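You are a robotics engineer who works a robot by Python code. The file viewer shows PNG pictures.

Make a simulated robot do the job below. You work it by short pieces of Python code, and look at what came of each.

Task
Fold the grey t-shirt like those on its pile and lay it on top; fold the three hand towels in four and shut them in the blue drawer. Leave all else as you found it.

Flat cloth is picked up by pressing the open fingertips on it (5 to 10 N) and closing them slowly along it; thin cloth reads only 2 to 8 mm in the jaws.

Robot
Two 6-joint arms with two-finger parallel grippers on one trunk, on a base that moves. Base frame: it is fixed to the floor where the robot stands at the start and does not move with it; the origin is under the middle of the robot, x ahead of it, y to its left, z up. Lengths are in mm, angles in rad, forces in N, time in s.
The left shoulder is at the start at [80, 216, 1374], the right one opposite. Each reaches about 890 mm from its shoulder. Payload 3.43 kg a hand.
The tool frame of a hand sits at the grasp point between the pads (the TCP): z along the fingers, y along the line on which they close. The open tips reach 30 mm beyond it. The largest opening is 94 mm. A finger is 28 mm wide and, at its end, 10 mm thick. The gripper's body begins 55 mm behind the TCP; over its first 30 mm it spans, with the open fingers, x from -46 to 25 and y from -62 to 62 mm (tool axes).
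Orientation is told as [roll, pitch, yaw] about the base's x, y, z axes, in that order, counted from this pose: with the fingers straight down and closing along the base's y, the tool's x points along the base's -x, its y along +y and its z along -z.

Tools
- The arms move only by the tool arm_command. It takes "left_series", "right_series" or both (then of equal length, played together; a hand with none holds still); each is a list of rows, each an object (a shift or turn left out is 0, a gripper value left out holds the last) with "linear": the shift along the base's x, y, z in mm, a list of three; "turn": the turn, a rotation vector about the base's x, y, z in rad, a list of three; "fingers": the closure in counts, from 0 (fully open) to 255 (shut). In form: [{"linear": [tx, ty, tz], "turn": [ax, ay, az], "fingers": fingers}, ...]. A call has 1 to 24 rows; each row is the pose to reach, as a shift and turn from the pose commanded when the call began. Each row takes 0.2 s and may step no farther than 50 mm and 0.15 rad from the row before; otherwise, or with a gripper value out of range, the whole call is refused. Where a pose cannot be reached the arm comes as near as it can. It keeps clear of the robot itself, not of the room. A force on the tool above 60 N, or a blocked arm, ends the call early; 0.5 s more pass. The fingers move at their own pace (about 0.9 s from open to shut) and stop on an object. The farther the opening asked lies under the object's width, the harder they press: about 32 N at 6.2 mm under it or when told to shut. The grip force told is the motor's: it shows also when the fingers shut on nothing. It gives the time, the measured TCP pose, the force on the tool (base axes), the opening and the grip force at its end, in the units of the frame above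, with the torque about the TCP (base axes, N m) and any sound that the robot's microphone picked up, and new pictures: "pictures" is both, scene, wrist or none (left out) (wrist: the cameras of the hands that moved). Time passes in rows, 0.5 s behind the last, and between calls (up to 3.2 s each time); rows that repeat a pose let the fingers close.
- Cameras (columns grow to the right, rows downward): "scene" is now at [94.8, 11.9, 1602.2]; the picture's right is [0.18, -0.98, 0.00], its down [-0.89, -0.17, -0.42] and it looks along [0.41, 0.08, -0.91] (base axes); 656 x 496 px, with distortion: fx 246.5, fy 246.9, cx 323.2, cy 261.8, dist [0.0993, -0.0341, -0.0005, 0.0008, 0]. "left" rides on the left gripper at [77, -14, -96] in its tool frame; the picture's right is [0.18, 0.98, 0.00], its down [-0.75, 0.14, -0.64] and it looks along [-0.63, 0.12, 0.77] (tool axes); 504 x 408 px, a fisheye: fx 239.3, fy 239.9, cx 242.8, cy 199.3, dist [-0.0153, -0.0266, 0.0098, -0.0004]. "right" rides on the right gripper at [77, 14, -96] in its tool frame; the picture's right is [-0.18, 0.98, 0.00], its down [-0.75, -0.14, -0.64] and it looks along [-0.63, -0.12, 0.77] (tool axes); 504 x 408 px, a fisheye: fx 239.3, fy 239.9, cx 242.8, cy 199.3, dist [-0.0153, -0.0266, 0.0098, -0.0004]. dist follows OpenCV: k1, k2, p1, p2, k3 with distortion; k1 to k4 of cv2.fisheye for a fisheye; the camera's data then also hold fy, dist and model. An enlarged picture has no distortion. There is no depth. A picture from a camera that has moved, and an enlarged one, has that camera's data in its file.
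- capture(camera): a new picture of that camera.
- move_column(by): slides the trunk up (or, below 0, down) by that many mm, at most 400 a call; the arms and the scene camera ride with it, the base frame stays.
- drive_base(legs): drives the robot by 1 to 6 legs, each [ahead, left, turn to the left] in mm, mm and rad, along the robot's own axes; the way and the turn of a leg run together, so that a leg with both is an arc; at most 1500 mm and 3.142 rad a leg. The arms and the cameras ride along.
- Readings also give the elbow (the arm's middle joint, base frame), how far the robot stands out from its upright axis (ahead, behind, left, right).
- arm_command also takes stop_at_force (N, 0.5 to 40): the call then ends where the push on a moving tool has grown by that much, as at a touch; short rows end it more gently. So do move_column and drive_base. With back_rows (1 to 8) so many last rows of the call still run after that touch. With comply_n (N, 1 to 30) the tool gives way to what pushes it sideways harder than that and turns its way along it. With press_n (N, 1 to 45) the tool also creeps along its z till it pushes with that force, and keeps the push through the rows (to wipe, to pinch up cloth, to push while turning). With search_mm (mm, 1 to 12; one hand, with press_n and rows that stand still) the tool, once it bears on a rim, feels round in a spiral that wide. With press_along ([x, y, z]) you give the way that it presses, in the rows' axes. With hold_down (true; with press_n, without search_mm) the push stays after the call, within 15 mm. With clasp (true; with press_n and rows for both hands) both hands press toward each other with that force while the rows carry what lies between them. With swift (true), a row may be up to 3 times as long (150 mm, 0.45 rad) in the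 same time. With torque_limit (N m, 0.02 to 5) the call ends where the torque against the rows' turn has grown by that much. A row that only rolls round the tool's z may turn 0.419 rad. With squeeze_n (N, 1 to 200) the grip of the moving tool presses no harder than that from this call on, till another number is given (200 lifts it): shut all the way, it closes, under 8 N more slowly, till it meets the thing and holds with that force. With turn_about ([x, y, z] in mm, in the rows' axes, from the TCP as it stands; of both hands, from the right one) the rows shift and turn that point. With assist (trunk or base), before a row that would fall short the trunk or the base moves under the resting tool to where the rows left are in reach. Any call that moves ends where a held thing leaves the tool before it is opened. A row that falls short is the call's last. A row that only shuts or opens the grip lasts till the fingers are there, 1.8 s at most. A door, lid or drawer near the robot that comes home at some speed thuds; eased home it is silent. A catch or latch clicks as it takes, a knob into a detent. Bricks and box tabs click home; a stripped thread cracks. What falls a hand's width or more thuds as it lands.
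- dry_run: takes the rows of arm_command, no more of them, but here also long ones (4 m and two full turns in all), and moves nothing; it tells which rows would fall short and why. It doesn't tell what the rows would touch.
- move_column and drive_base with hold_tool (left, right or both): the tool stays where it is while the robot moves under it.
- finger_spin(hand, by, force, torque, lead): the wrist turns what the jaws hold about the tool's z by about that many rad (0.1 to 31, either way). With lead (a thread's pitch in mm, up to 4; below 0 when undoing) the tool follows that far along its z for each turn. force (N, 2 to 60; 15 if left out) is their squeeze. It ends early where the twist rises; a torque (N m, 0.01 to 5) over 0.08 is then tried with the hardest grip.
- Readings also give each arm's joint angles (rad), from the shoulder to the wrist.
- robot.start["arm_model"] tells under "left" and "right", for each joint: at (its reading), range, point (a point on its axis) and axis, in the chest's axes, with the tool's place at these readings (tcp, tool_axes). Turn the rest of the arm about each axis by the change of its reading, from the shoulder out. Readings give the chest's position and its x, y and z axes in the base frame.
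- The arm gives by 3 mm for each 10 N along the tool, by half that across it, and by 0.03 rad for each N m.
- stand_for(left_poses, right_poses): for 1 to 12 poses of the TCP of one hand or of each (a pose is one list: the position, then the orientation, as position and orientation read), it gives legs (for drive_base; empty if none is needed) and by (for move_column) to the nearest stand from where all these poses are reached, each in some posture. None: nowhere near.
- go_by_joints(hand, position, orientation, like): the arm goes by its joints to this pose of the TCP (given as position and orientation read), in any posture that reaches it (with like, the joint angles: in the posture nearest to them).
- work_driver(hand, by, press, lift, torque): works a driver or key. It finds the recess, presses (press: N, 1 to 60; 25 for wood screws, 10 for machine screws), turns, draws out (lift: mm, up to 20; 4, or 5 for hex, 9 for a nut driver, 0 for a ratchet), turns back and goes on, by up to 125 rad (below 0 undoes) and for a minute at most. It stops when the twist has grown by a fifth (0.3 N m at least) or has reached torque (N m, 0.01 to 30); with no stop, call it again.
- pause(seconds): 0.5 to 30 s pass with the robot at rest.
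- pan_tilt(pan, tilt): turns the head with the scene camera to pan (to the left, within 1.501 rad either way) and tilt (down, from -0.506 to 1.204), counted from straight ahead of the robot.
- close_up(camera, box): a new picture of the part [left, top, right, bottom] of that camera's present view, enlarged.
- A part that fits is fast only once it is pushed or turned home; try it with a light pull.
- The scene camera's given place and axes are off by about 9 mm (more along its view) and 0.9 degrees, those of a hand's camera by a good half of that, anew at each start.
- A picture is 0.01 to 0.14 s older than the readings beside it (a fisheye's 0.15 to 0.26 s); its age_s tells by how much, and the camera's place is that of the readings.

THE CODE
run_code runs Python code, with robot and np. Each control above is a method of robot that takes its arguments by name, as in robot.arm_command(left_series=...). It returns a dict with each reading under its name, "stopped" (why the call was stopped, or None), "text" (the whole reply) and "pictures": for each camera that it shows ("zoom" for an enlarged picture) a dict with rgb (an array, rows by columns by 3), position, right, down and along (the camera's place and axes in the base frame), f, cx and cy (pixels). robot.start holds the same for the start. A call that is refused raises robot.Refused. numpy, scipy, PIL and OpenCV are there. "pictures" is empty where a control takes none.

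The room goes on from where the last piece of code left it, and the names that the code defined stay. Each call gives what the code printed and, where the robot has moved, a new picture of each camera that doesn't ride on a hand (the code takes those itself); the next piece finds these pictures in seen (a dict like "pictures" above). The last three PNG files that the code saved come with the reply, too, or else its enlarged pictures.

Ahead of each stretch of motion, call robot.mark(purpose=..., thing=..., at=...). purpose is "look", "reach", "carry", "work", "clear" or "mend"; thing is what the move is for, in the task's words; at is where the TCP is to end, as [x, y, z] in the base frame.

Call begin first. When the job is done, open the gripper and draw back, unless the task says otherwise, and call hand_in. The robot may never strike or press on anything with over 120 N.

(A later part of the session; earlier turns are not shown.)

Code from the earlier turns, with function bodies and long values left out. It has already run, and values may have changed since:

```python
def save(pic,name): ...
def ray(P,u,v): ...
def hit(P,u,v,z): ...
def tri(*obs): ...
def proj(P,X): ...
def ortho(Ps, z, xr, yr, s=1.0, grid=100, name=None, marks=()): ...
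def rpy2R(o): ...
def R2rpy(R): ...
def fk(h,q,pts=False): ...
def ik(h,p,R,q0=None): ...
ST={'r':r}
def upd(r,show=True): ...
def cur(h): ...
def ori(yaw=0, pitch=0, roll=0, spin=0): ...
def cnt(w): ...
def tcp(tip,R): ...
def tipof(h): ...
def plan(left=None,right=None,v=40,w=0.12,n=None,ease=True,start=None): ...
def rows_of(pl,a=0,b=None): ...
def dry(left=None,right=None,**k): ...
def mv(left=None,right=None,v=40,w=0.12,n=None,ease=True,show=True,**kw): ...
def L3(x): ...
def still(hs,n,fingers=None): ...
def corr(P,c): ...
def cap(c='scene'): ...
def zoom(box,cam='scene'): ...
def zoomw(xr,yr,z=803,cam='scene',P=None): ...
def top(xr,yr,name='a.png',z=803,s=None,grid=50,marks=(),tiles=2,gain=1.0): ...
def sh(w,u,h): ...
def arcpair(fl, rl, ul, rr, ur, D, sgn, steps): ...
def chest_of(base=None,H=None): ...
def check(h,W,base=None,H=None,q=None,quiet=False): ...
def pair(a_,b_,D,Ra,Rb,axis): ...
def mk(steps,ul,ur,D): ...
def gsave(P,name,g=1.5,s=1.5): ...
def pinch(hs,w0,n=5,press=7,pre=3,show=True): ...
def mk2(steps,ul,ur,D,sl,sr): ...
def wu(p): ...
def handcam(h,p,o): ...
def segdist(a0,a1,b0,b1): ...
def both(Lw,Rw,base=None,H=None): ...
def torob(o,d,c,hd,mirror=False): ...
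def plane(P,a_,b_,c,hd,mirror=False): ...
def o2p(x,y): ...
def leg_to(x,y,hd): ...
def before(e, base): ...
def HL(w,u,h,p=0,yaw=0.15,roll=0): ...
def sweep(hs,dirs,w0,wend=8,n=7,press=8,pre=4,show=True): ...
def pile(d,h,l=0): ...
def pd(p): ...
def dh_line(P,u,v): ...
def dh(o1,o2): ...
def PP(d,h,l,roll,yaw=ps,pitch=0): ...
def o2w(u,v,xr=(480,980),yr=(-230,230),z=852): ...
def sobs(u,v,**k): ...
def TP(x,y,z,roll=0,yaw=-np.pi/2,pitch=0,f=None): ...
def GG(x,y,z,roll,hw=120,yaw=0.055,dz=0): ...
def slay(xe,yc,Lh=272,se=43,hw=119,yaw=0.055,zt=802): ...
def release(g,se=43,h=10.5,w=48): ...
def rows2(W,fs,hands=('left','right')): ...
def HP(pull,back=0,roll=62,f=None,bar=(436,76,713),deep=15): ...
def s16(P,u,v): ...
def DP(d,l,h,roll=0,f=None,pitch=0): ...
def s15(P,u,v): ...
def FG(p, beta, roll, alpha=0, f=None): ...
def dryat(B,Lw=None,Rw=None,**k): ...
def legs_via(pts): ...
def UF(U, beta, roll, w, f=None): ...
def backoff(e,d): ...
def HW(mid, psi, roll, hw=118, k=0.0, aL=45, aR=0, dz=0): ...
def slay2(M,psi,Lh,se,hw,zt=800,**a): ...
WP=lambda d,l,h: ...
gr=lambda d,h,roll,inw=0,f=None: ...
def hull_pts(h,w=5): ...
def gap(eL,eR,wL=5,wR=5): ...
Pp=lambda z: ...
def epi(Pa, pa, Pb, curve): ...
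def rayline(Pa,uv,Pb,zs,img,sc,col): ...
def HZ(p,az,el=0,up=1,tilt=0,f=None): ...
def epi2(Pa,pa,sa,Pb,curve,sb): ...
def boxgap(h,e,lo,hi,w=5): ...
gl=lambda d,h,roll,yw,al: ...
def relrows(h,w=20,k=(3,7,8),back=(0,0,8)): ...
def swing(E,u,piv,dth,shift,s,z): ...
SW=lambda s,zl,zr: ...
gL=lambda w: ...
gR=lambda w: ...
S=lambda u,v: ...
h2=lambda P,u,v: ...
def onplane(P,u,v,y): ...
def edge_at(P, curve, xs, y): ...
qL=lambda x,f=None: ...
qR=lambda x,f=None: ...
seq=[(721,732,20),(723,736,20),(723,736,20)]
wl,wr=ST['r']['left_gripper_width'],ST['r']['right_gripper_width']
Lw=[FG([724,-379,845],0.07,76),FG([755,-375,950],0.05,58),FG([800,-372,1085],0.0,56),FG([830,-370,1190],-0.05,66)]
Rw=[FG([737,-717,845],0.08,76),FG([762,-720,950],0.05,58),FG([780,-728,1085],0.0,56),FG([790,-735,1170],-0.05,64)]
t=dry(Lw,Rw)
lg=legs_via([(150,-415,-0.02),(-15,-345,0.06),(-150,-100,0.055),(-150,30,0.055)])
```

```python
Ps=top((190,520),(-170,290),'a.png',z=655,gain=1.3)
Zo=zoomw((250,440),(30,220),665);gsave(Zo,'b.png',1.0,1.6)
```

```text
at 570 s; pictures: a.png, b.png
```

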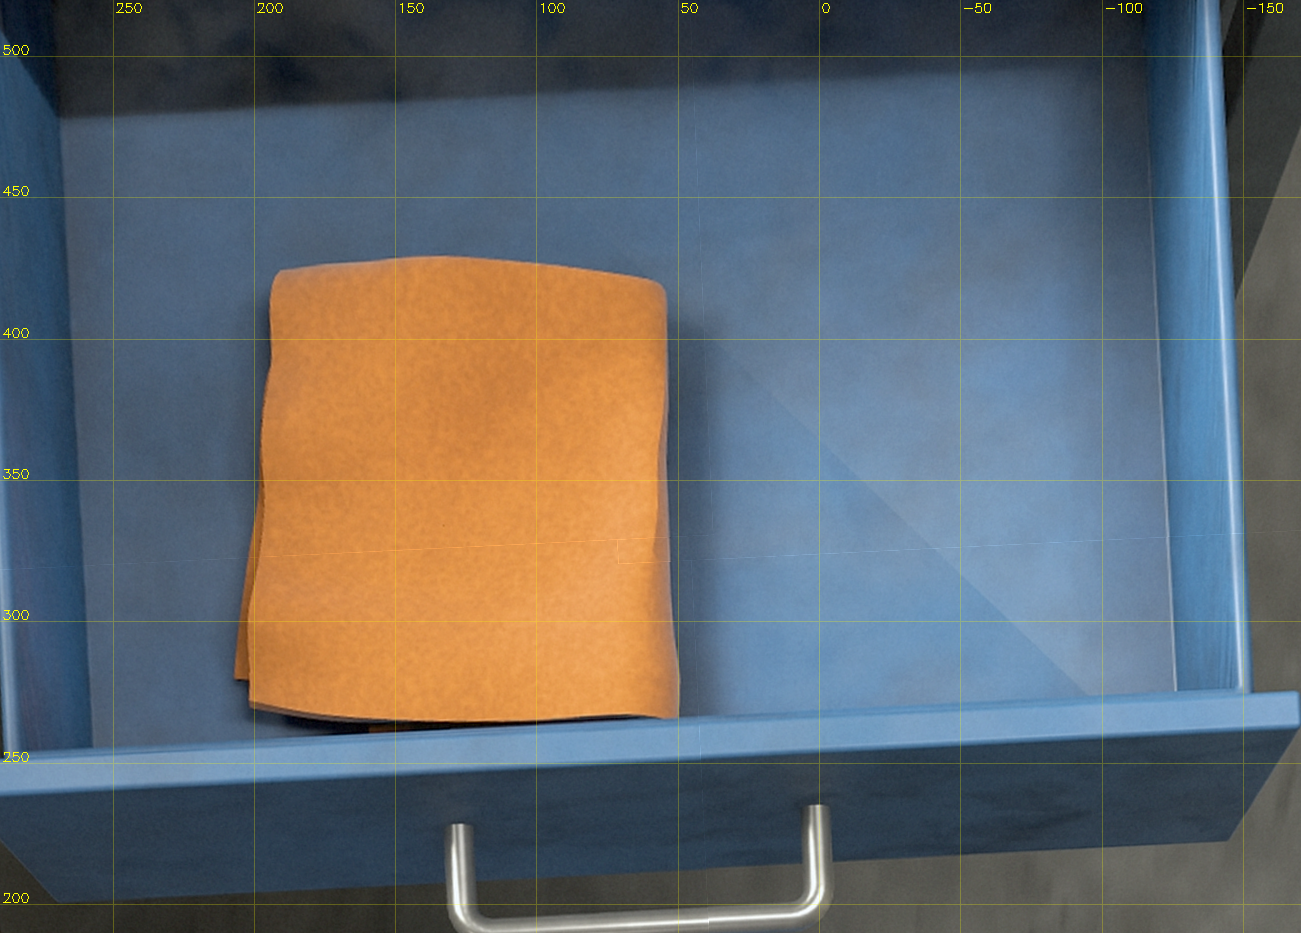

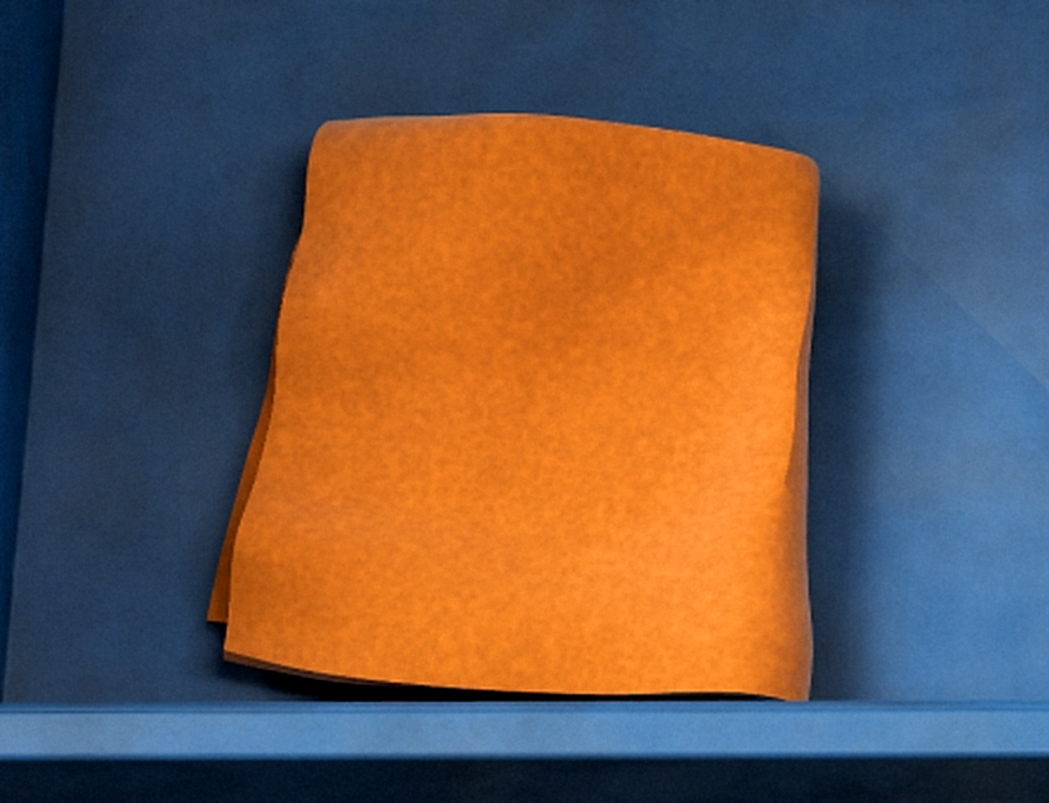

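```python
Rw=[FG([400,-70,1190],0.75,52),FG([358,-10,1060],1.4,34),DP(117,-35,335,12),DP(117,-22,292,-4)]
Lw=[FG([400,300,1345],0.25,64),FG([390,400,1330],0.4,62)]
for H in (1448,1500):
    print(H);both([Lw[0]]+[Lw[1]]*3,Rw,None,H)
    check('right',[DP(117,-25,248,-8),DP(117,-68,226,-14),DP(117,-133,162,-22),DP(117,-171,125,-25)],None,H,q=np.array([-0.5,0.3,0,1.5,0,-1.9,0.4]))
```

```text
1448
err 0.0 0.0 [-0.06  0.46  2.54 -0.25 -1.88 -1.53] [ 0.1   0.19  2.32  0.61 -1.75  1.13] gap 418 elb z 1139 1100
err 0.0 0.0 [ 0.19  0.44  2.5  -0.15 -1.86 -1.54] [-0.05  0.22  1.97  0.61 -1.93  0.57] gap 430 elb z 1136 1102
err 0.0 0.0 [ 0.19  0.44  2.5  -0.15 -1.86 -1.54] [-0.34  0.28  1.73  0.21 -1.94  0.42] gap 376 elb z 1136 1111
err 0.0 0.0 [ 0.19  0.44  2.5  -0.15 -1.86 -1.54] [-0.49  0.34  1.52 -0.06 -1.9   0.48] gap 319 elb z 1136 1119
right [345.9, 50.0, 927.7] err 0.0 [-0.52  0.35  0.    1.37 -0.12 -1.79  0.5 ] elbow [  76.  -94. 1120.] wrist [ 344.   78. 1131.]
right [347.9, 10.2, 905.1] err 0.0 [-0.48  0.32  0.    1.33 -0.22 -1.76  0.46] elbow [  71. -104. 1116.] wrist [ 345.   60. 1104.]
right [350.9, -50.8, 839.8] err 0.0 [-0.42  0.31  0.    1.11 -0.35 -1.58  0.45] elbow [  72. -114. 1114.] wrist [ 347.   26. 1030.]
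right [352.8, -87.3, 802.2] err 0.0 [-0.36  0.33  0.    0.95 -0.41 -1.45  0.45] elbow [  81. -119. 1117.] wrist [348.  -1. 988.]
1500
err 0.0 0.0 [-0.06  0.27  2.52 -0.23 -1.69 -1.48] [ 0.1   0.08  2.25  0.6  -1.6   1.03] gap 423 elb z 1162 1142
err 0.0 0.0 [ 0.19  0.27  2.48 -0.14 -1.67 -1.51] [-0.05  0.16  1.87  0.59 -1.8   0.48] gap 431 elb z 1161 1148
err 0.0 0.0 [ 0.19  0.27  2.48 -0.14 -1.67 -1.51] [-0.34  0.25  1.62  0.2  -1.79  0.39] gap 384 elb z 1161 1158
err 0.0 0.0 [ 0.19  0.27  2.48 -0.14 -1.67 -1.51] [-0.49  0.33  1.38 -0.06 -1.74  0.49] gap 333 elb z 1161 1169
right [345.9, 50.0, 927.7] err 0.0 [-0.52  0.36  0.    1.2  -0.12 -1.62  0.52] elbow [  78.  -93. 1173.] wrist [ 344.   78. 1131.]
right [347.9, 10.2, 905.1] err 0.0 [-0.48  0.34  0.    1.13 -0.22 -1.59  0.5 ] elbow [  77. -100. 1171.] wrist [ 345.   60. 1104.]
right [350.9, -50.8, 839.8] err 0.0 [-0.42  0.39  0.    0.82 -0.36 -1.38  0.52] elbow [  95. -103. 1178.] wrist [ 347.   26. 1030.]
right [352.8, -87.3, 802.2] err 0.0 [-0.36  0.48  0.    0.49 -0.44 -1.18  0.58] elbow [ 127.  -99. 1197.] wrist [348.  -1. 988.]
at 570 s; pictures: none, as the robot has not moved
```

```python
Rw=[FG([400,-70,1190],0.75,52),FG([358,-20,1060],1.4,34),DP(117,-45,335,12),DP(117,-38,295,-2)]
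t=dry(Lw,Rw,v=28,w=0.1)
if 'every row' in t:
    robot.mark(purpose='carry',thing='white hand towel',at=L3(Rw[-1][0]))
    r=mv(Lw,Rw,v=28,w=0.1)
```

```text
22 rows: every row is in reach
t=575.1 stop=None base=[-150.9, 27.0, 0.054] chest=[-148.6, 27.1, 1447.9]
 left: p=[365.6, 386.5, 1344.6] o=[1.082, 0.0, -1.173] F=[0.3, 1.3, 1.5] w=5.4 g=32.0 q=[0.192, 0.445, 0.0, 2.501, -0.141, -1.866, -1.541]
 right: p=[346.7, 30.0, 975.2] o=[-0.031, 0.002, 0.047] F=[-0.8, -0.2, 0.9] w=4.8 g=31.9 q=[-0.447, 0.314, 0.0, 1.58, -0.03, -1.908, 0.443]
 left joints allow a turn about the tool's z of: [1.396, -4.538]
 right joints allow a turn about the tool's z of: [2.443, -3.316]
 stops so far: 1
at 575 s; pictures: scene
```

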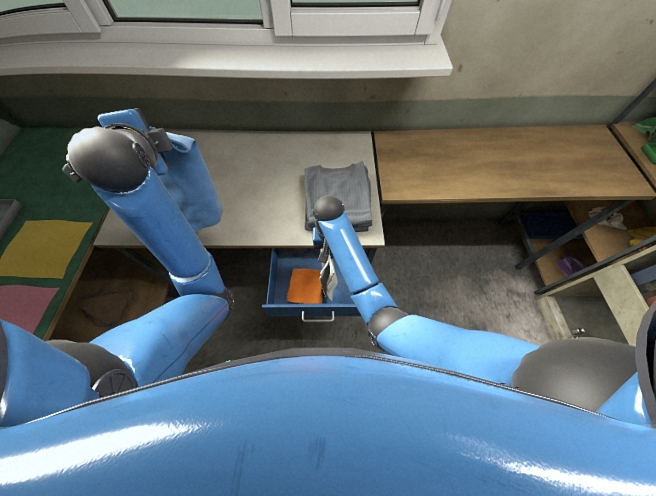

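```python
PR=cap('right');gsave(PR,'b.png',1.0,2);PL=cap('left');gsave(PL,'c.png',1.1,2)
Zs=zoom([270,215,390,325]);gsave(Zs,'a.png',1.1,1.6)
```

```text
at 579 s; pictures: b.png, c.png, a.png
```

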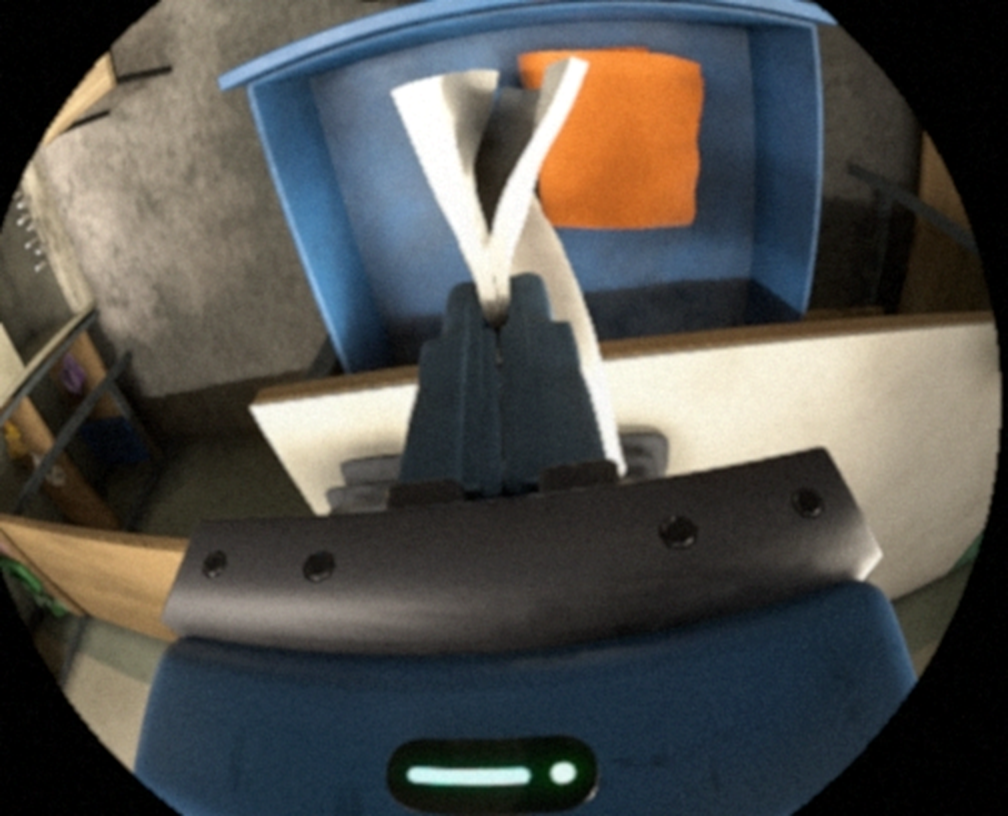

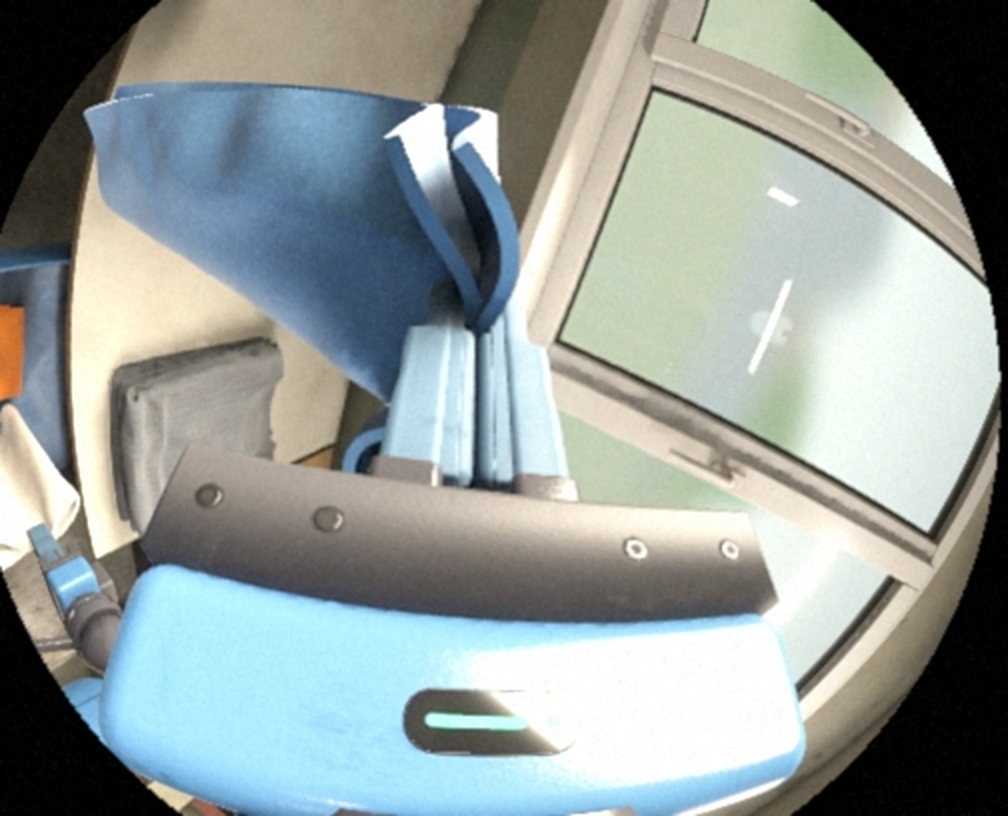

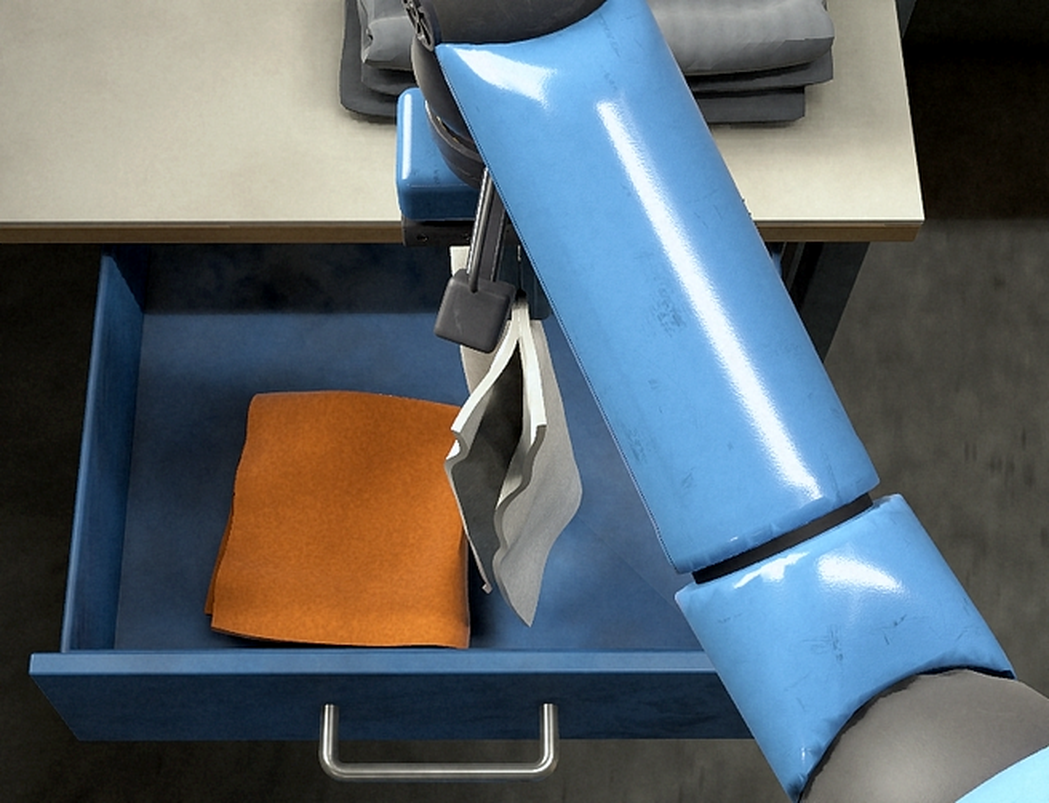

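```python
Zs=zoom([305,255,355,310]);gsave(Zs,'a.png',1.1,1.6)
ZR=zoom([190,20,310,140],'right');gsave(ZR,'b.png',1.1,2)
ZL=zoom([0,190,60,290],'left');gsave(ZL,'c.png',1.0,2)
```

```text
at 580 s; pictures: a.png, b.png, c.png
```

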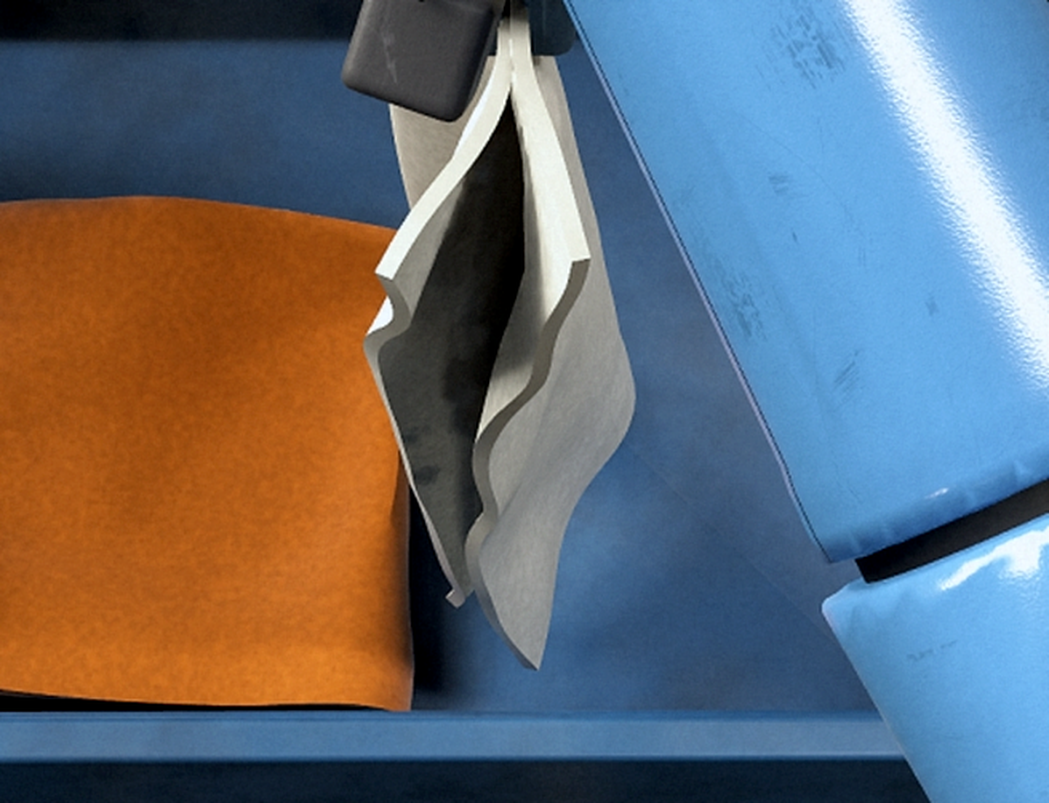

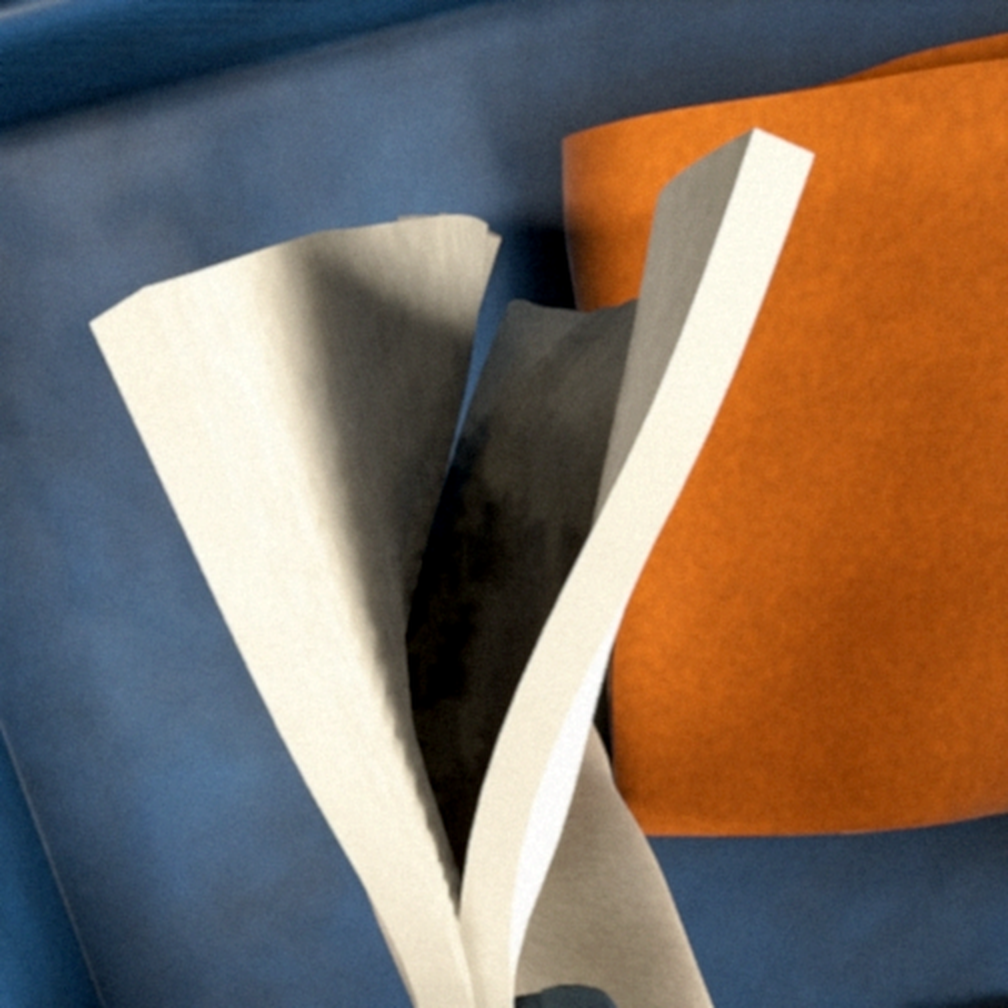

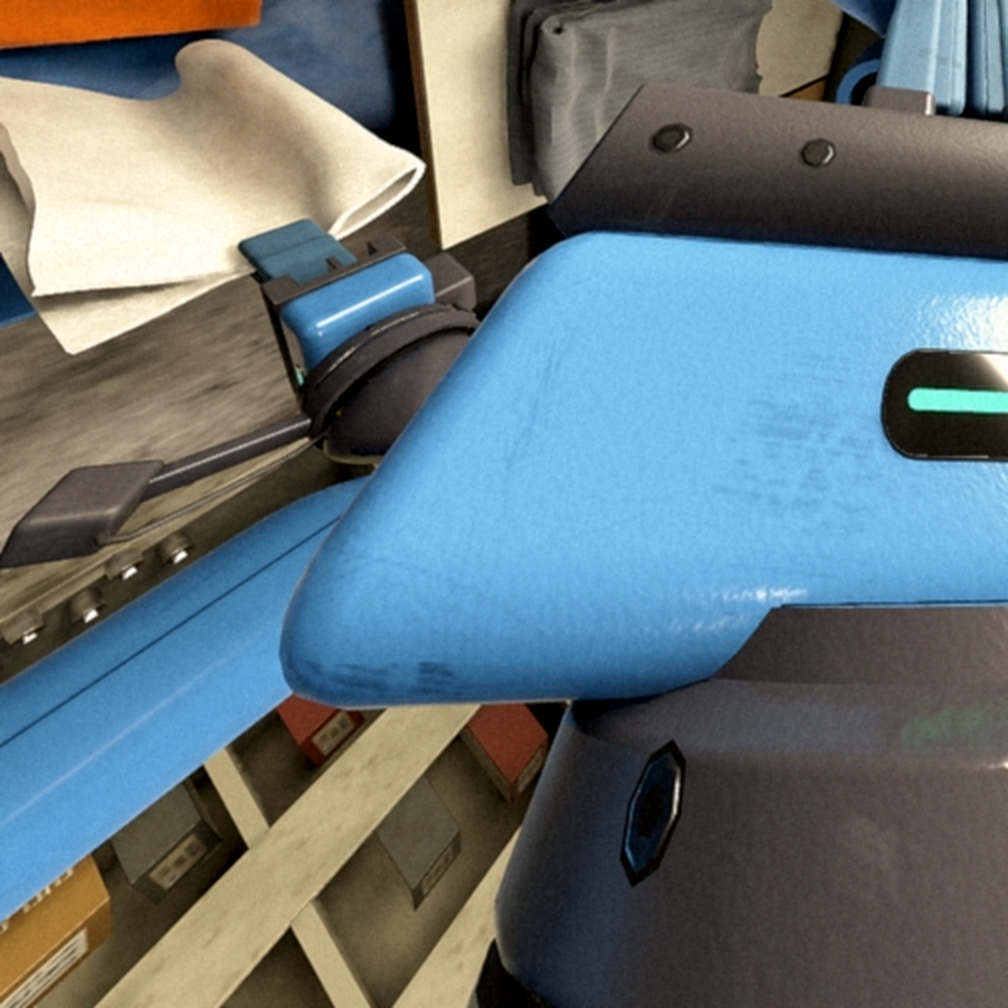

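```python
Aw=[DP(115,-10,286,-3),DP(115,-20,264,-5),DP(115,-45,246,-9),DP(115,-80,226,-14),DP(115,-115,190,-19),DP(115,-148,155,-23),DP(115,-168,130,-25)]
t=dry(None,Aw,v=16)
if 'every row' in t:
    robot.mark(purpose='work',thing='white hand towel',at=L3(Aw[-1][0]))
    r=mv(None,Aw,v=16)
    Ps=top((220,480),(-150,130),'a.png',z=657,gain=1.2)
    PR=cap('right');gsave(PR,'b.png',1.0,2)
```

```text
18 rows: every row is in reach
t=584.1 stop=None base=[-150.9, 27.0, 0.054] chest=[-148.6, 27.1, 1447.9]
 left: p=[365.6, 386.5, 1344.5] o=[1.082, 0.0, -1.173] F=[0.9, 1.6, 1.1] w=5.4 g=32.0 q=[0.192, 0.445, 0.0, 2.501, -0.141, -1.866, -1.541]
 right: p=[349.6, -83.4, 806.4] o=[-0.438, 0.0, 0.049] F=[-0.2, 0.8, 1.9] w=5.1 g=32.2 q=[-0.382, 0.321, 0.0, 0.97, -0.407, -1.473, 0.464]
 right joints allow a turn about the tool's z of: [2.443, -3.316]
 stops so far: 1
at 584 s; pictures: scene, a.png, b.png
```

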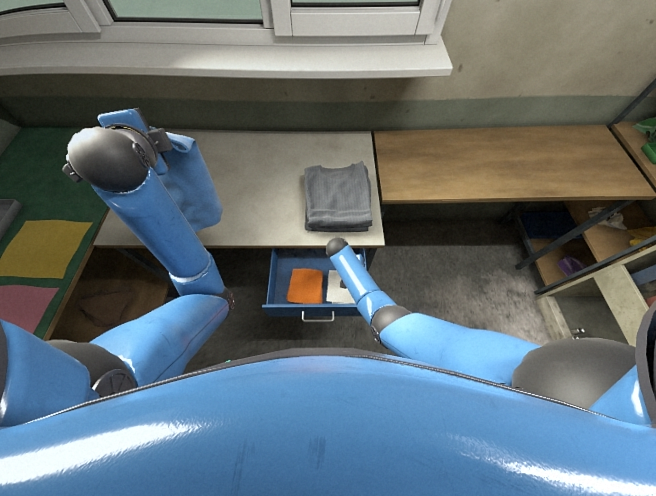

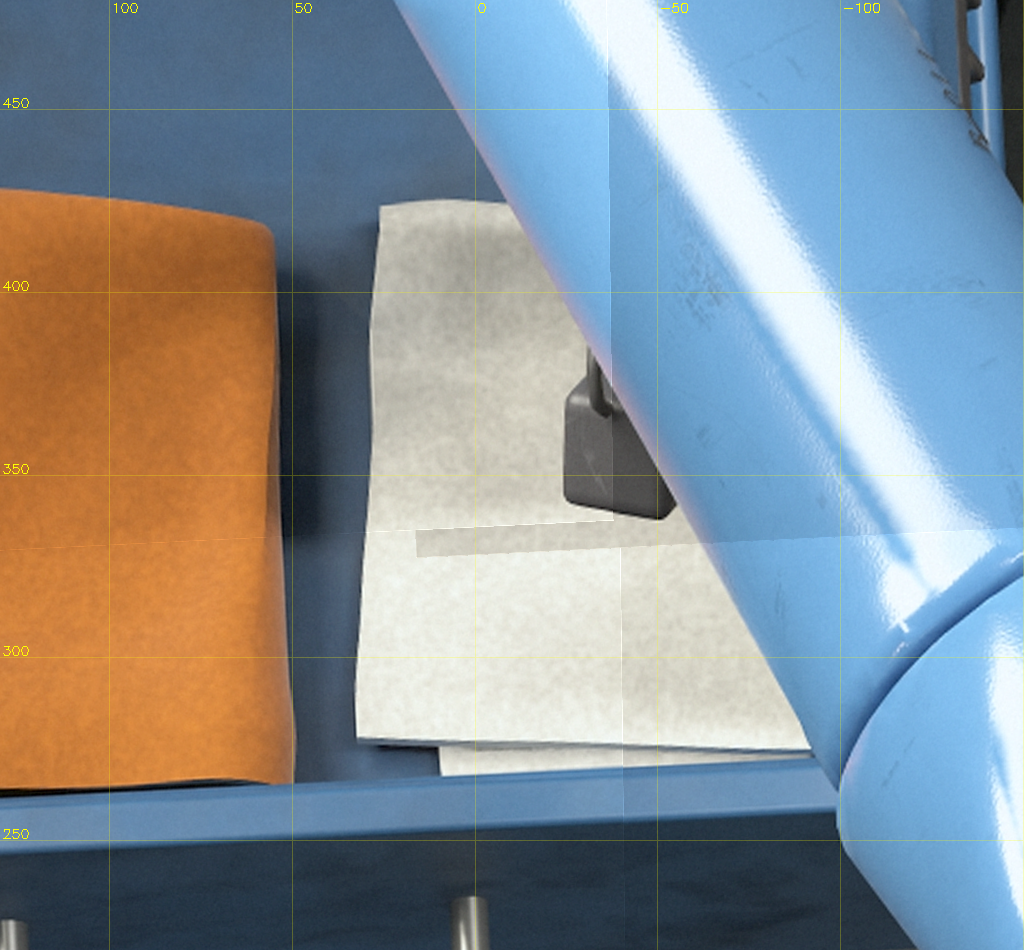

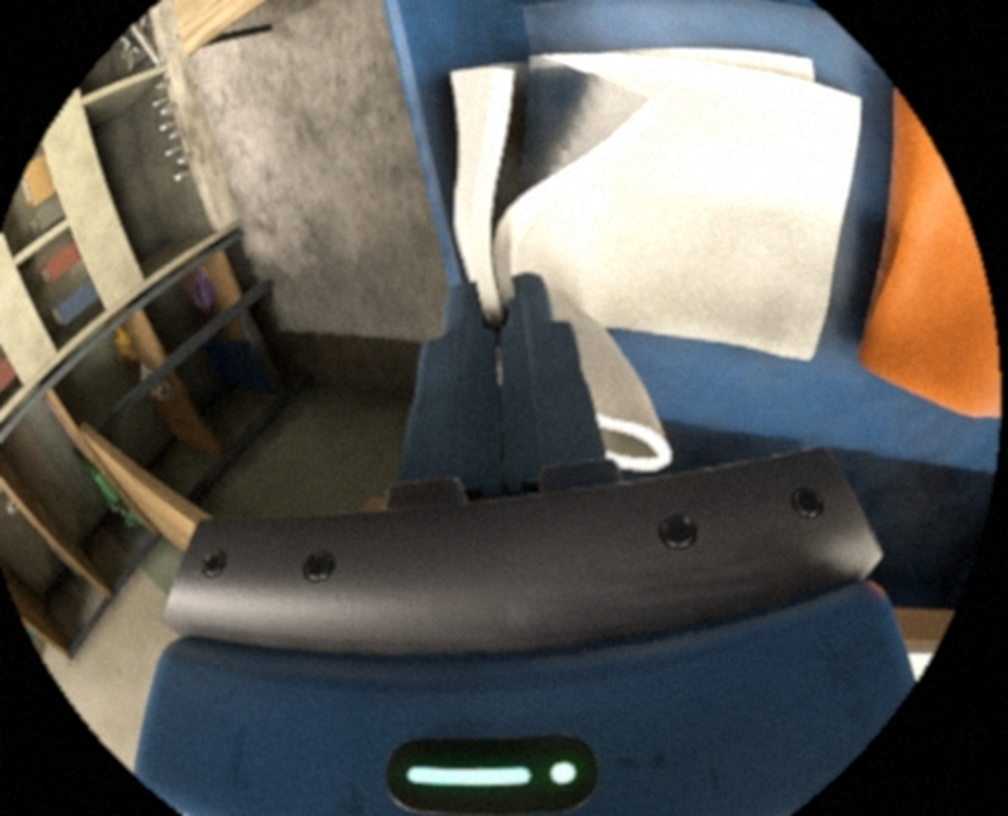

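```python
QP=lambda x,y,h,roll,yaw=0.0,f=None: TP(x,y,650+h,roll,yaw,f=f)
upd(robot.move_column(by=-125,hold_tool='right'),False)
Bw=[QP(351,-80,114,-25,0.03),QP(351,-45,88,-26,0.01),QP(351,-12,66,-27,-0.01),QP(351,2,56,-28,-0.02)]
t=dry(None,Bw+[QP(351,4,28,-28,-0.02)],v=16)
if 'every row' in t:
    robot.mark(purpose='work',thing='white hand towel',at=L3(Bw[-1][0]))
    r=mv(None,Bw,v=16)
    Zs=zoomw((250,440),(-130,70),680);gsave(Zs,'a.png',1.1,1.6)
    PR=cap('right');gsave(PR,'b.png',1.0,2)
```

```text
12 rows: every row is in reach
t=589.1 stop=None base=[-150.9, 27.0, 0.054] chest=[-148.8, 27.0, 1323.0]
 left: p=[366.0, 386.3, 1219.3] o=[1.082, 0.0, -1.173] F=[-0.6, 3.0, 1.0] w=5.4 g=32.2 q=[0.19, 0.445, 0.0, 2.499, -0.141, -1.864, -1.539]
 right: p=[351.1, 16.5, 731.4] o=[-0.489, 0.0, -0.016] F=[-1.6, 0.5, 1.8] w=5.1 g=31.7 q=[-0.572, 0.499, 0.0, 0.836, -0.387, -1.639, 0.675]
 right joints allow a turn about the tool's z of: [2.269, -3.665]
 stops so far: 1
at 589 s; pictures: scene, a.png, b.png
```

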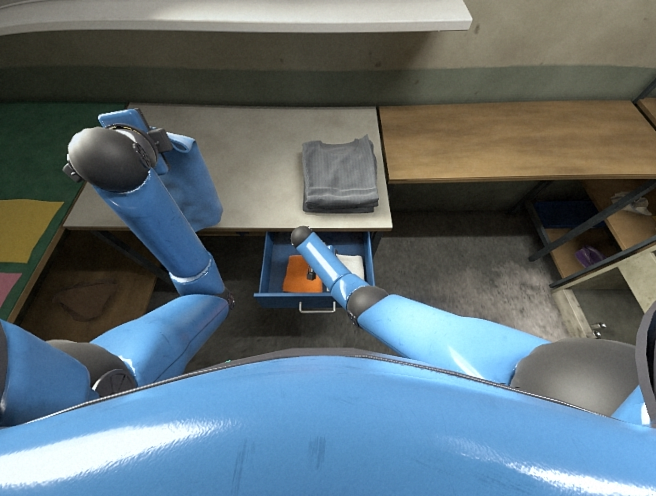

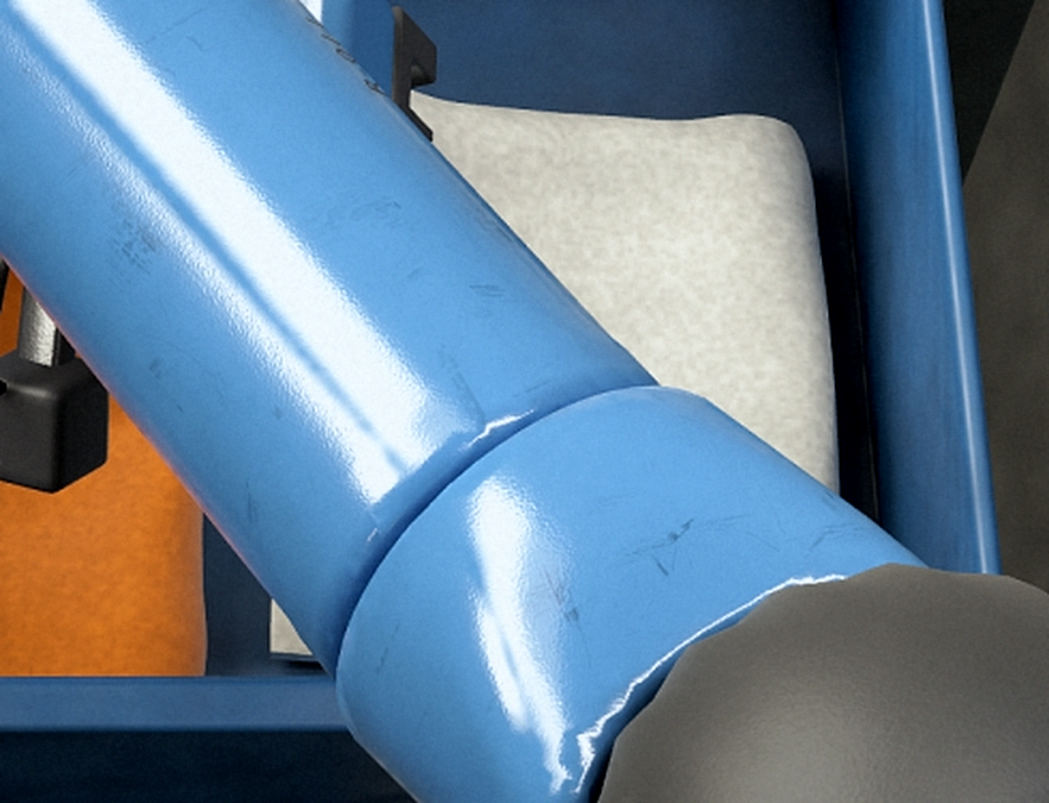

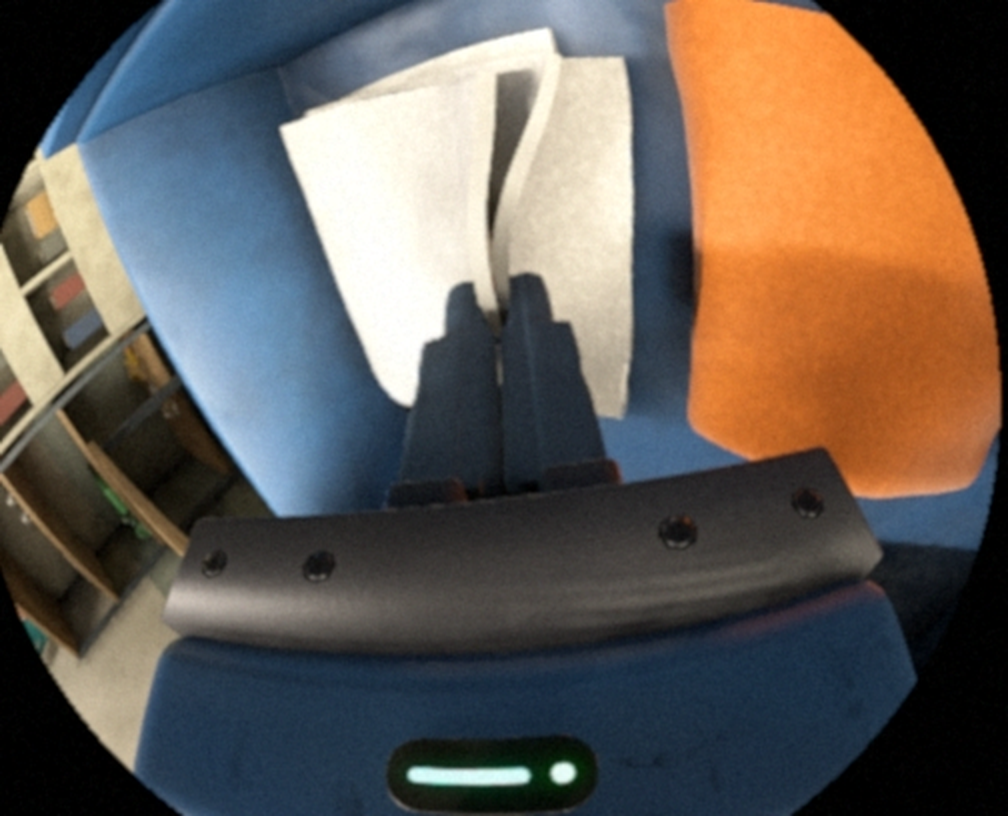

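```python
fin=[QP(351,1,40,-35,-0.02),QP(351,0,28,-41,-0.02)]
t=dry(None,fin,v=10)
if 'every row' in t:
    robot.mark(purpose='work',thing='white hand towel',at=L3(fin[-1][0]))
    mv(None,fin,v=10,w=0.06)
    gsave(cap('right'),'b.png',1.0,2)
    rr=relrows('right',k=(3,8,9),back=(0,0,6))
    out=[backoff(rr[-1],30),QP(350,52,75,-34,-0.02),QP(348,20,170,-10,0.0)]
    print(dry(None,rr+out))
```

```text
5 rows: right hand would fall short: row 4, 5 (row 4: the arm is stretched; short by 10.0 mm and 0.07 rad; the last pose is in reach with the trunk moved by -50.0 mm; with assist the robot looks for a place from which the rows are in reach)
at 589 s; pictures: scene
```

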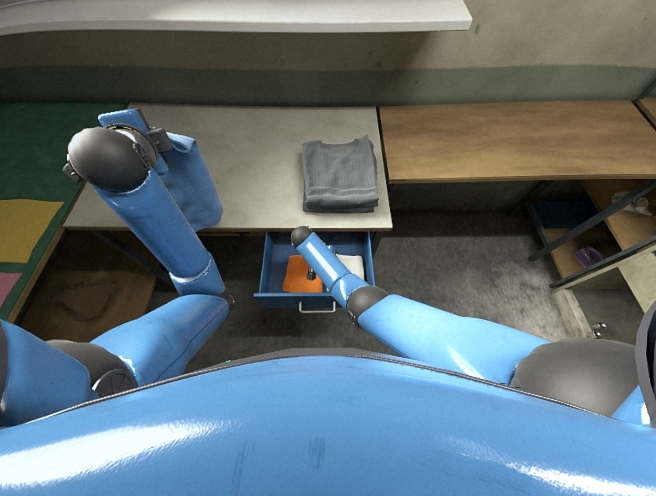

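```python
robot.mark(purpose='work',thing='white hand towel',at=L3(QP(351,0,28,-37,-0.02)[0]))
upd(robot.move_column(by=-27),False)
fin=[QP(351,0,28,-37,-0.02)]
t=dry(None,fin,v=10,w=0.06)
if 'every row' in t:
    mv(None,fin,v=10,w=0.06)
    gsave(cap('right'),'b.png',1.0,2)
    p,R=cur('right');c=R[:,1]*np.sign(R[2,1]);print(c)
    rr=relrows('right',k=(3,8,9),back=(0,0,6))
    out=[backoff(rr[-1],28),QP(350,40,75,-28,-0.02),QP(348,10,150,-12,0.0)]
    dry(None,rr+out)
```

```text
5 rows: every row is in reach
t=592.2 stop=None base=[-150.9, 27.0, 0.054] chest=[-148.8, 27.1, 1296.0]
 left: p=[365.2, 386.4, 1192.6] o=[1.082, 0.0, -1.173] F=[-0.2, 3.6, 2.2] w=5.4 g=32.2 q=[0.192, 0.445, 0.0, 2.501, -0.141, -1.866, -1.541]
 right: p=[351.5, 18.8, 701.9] o=[-0.646, 0.0, -0.021] F=[-1.5, 1.2, 0.8] w=5.1 g=31.5 q=[-0.616, 0.667, 0.0, 0.468, -0.482, -1.58, 0.798]
 right joints allow a turn about the tool's z of: [2.094, -3.665]
 stops so far: 1
[-0.017 -0.798  0.602]
7 rows: every row is in reach
at 592 s; pictures: scene, b.png
```

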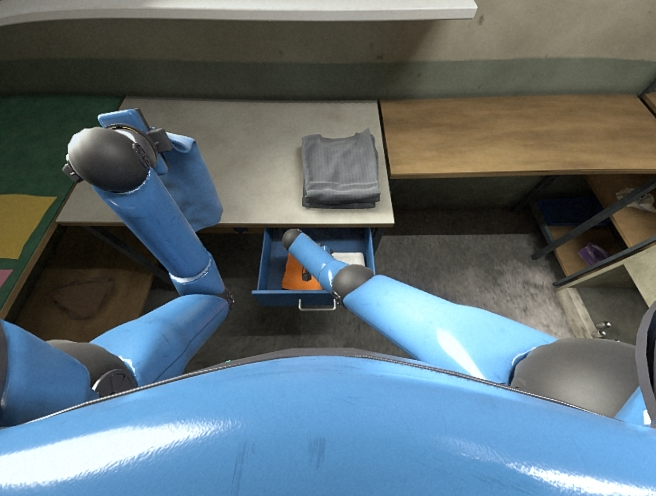

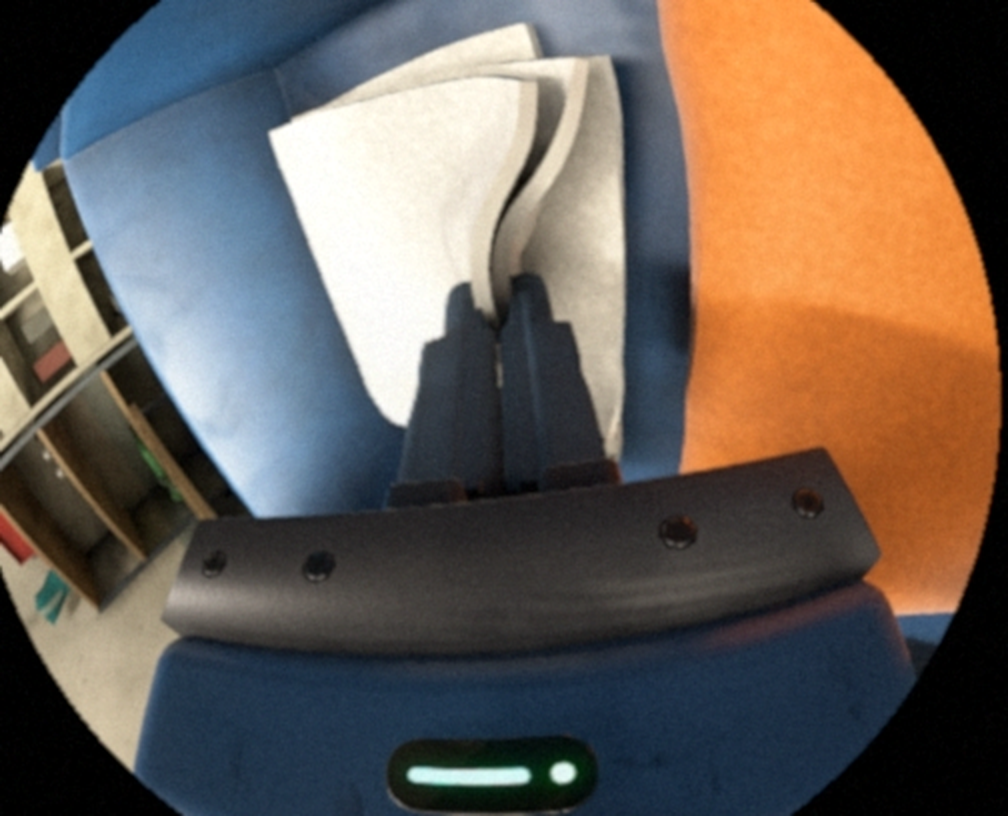

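```python
out=[backoff(rr[-1],30),QP(350,36,85,-26,-0.02),QP(348,-20,175,-8,0.0),QP(345,-240,215,12,0.0)]
t=dry(None,rr+out)
if 'every row' in t:
    robot.mark(purpose='clear',thing='white hand towel',at=L3(out[-1][0]))
    upd(robot.arm_command(**rows2([(x,) for x in rr],[cnt(24)]*3,hands=('right',))),False)
    r=mv(None,out,v=34)
    Ps=top((220,480),(-150,230),'a.png',z=668,gain=1.2)
    PR=cap('right');gsave(PR,'b.png',1.0,2)
```

```text
14 rows: right hand would fall short: row 7, 8, 9, 10, 11, 12, 13, 14 (row 7: joint 5 at its end (1 is at the shoulder); short by 21.0 mm and 0.052 rad; the last pose is in reach with the trunk moved by 100.0 mm; with assist the robot looks for a place from which the rows are in reach)
at 592 s; pictures: scene
```

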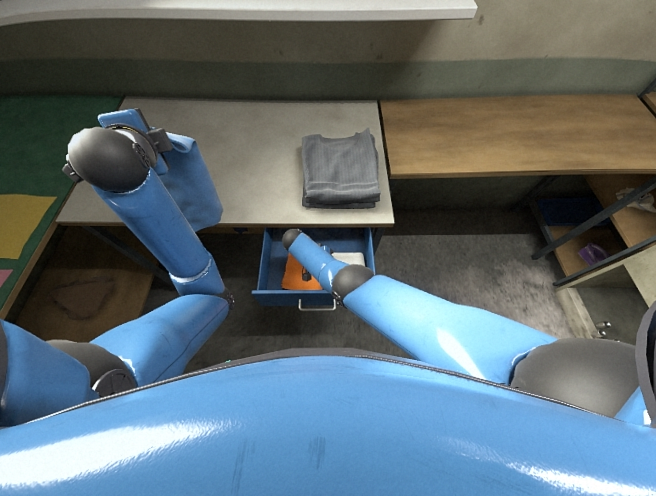

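```python
out=[backoff(rr[-1],30),QP(350,30,80,-26,-0.02)]
t=dry(None,rr+out)
if 'every row' in t:
    robot.mark(purpose='clear',thing='white hand towel',at=L3(out[-1][0]+[0,0,180]))
    upd(robot.arm_command(**rows2([(x,) for x in rr],[cnt(24)]*3,hands=('right',))),False)
    r=mv(None,out,v=20,show=False)
    PR0=cap('right');gsave(PR0,'b.png',1.0,2)
    upd(robot.move_column(by=180))
    PR=cap('right');gsave(PR,'c.png',1.0,2);ortho([PR,zoom([130,20,400,240],'right')],668,(220,480),(-150,230),3.3,50,'a.png')
```

```text
5 rows: every row is in reach
t=598.1 stop=None base=[-150.9, 27.0, 0.054] chest=[-148.6, 27.2, 1476.1]
 left: p=[365.9, 386.5, 1371.9] o=[1.082, 0.0, -1.173] F=[0.2, 2.0, 1.4] w=5.4 g=31.9 q=[0.192, 0.443, 0.0, 2.499, -0.141, -1.862, -1.539]
 right: p=[350.0, 43.8, 936.2] o=[-0.459, -0.003, -0.019] F=[0.4, 0.2, 0.0] w=24.0 g=0.0 q=[-0.609, 0.489, 0.0, 1.031, -0.363, -1.803, 0.649]
 stops so far: 1
at 599 s; pictures: scene, b.png, c.png, a.png
```

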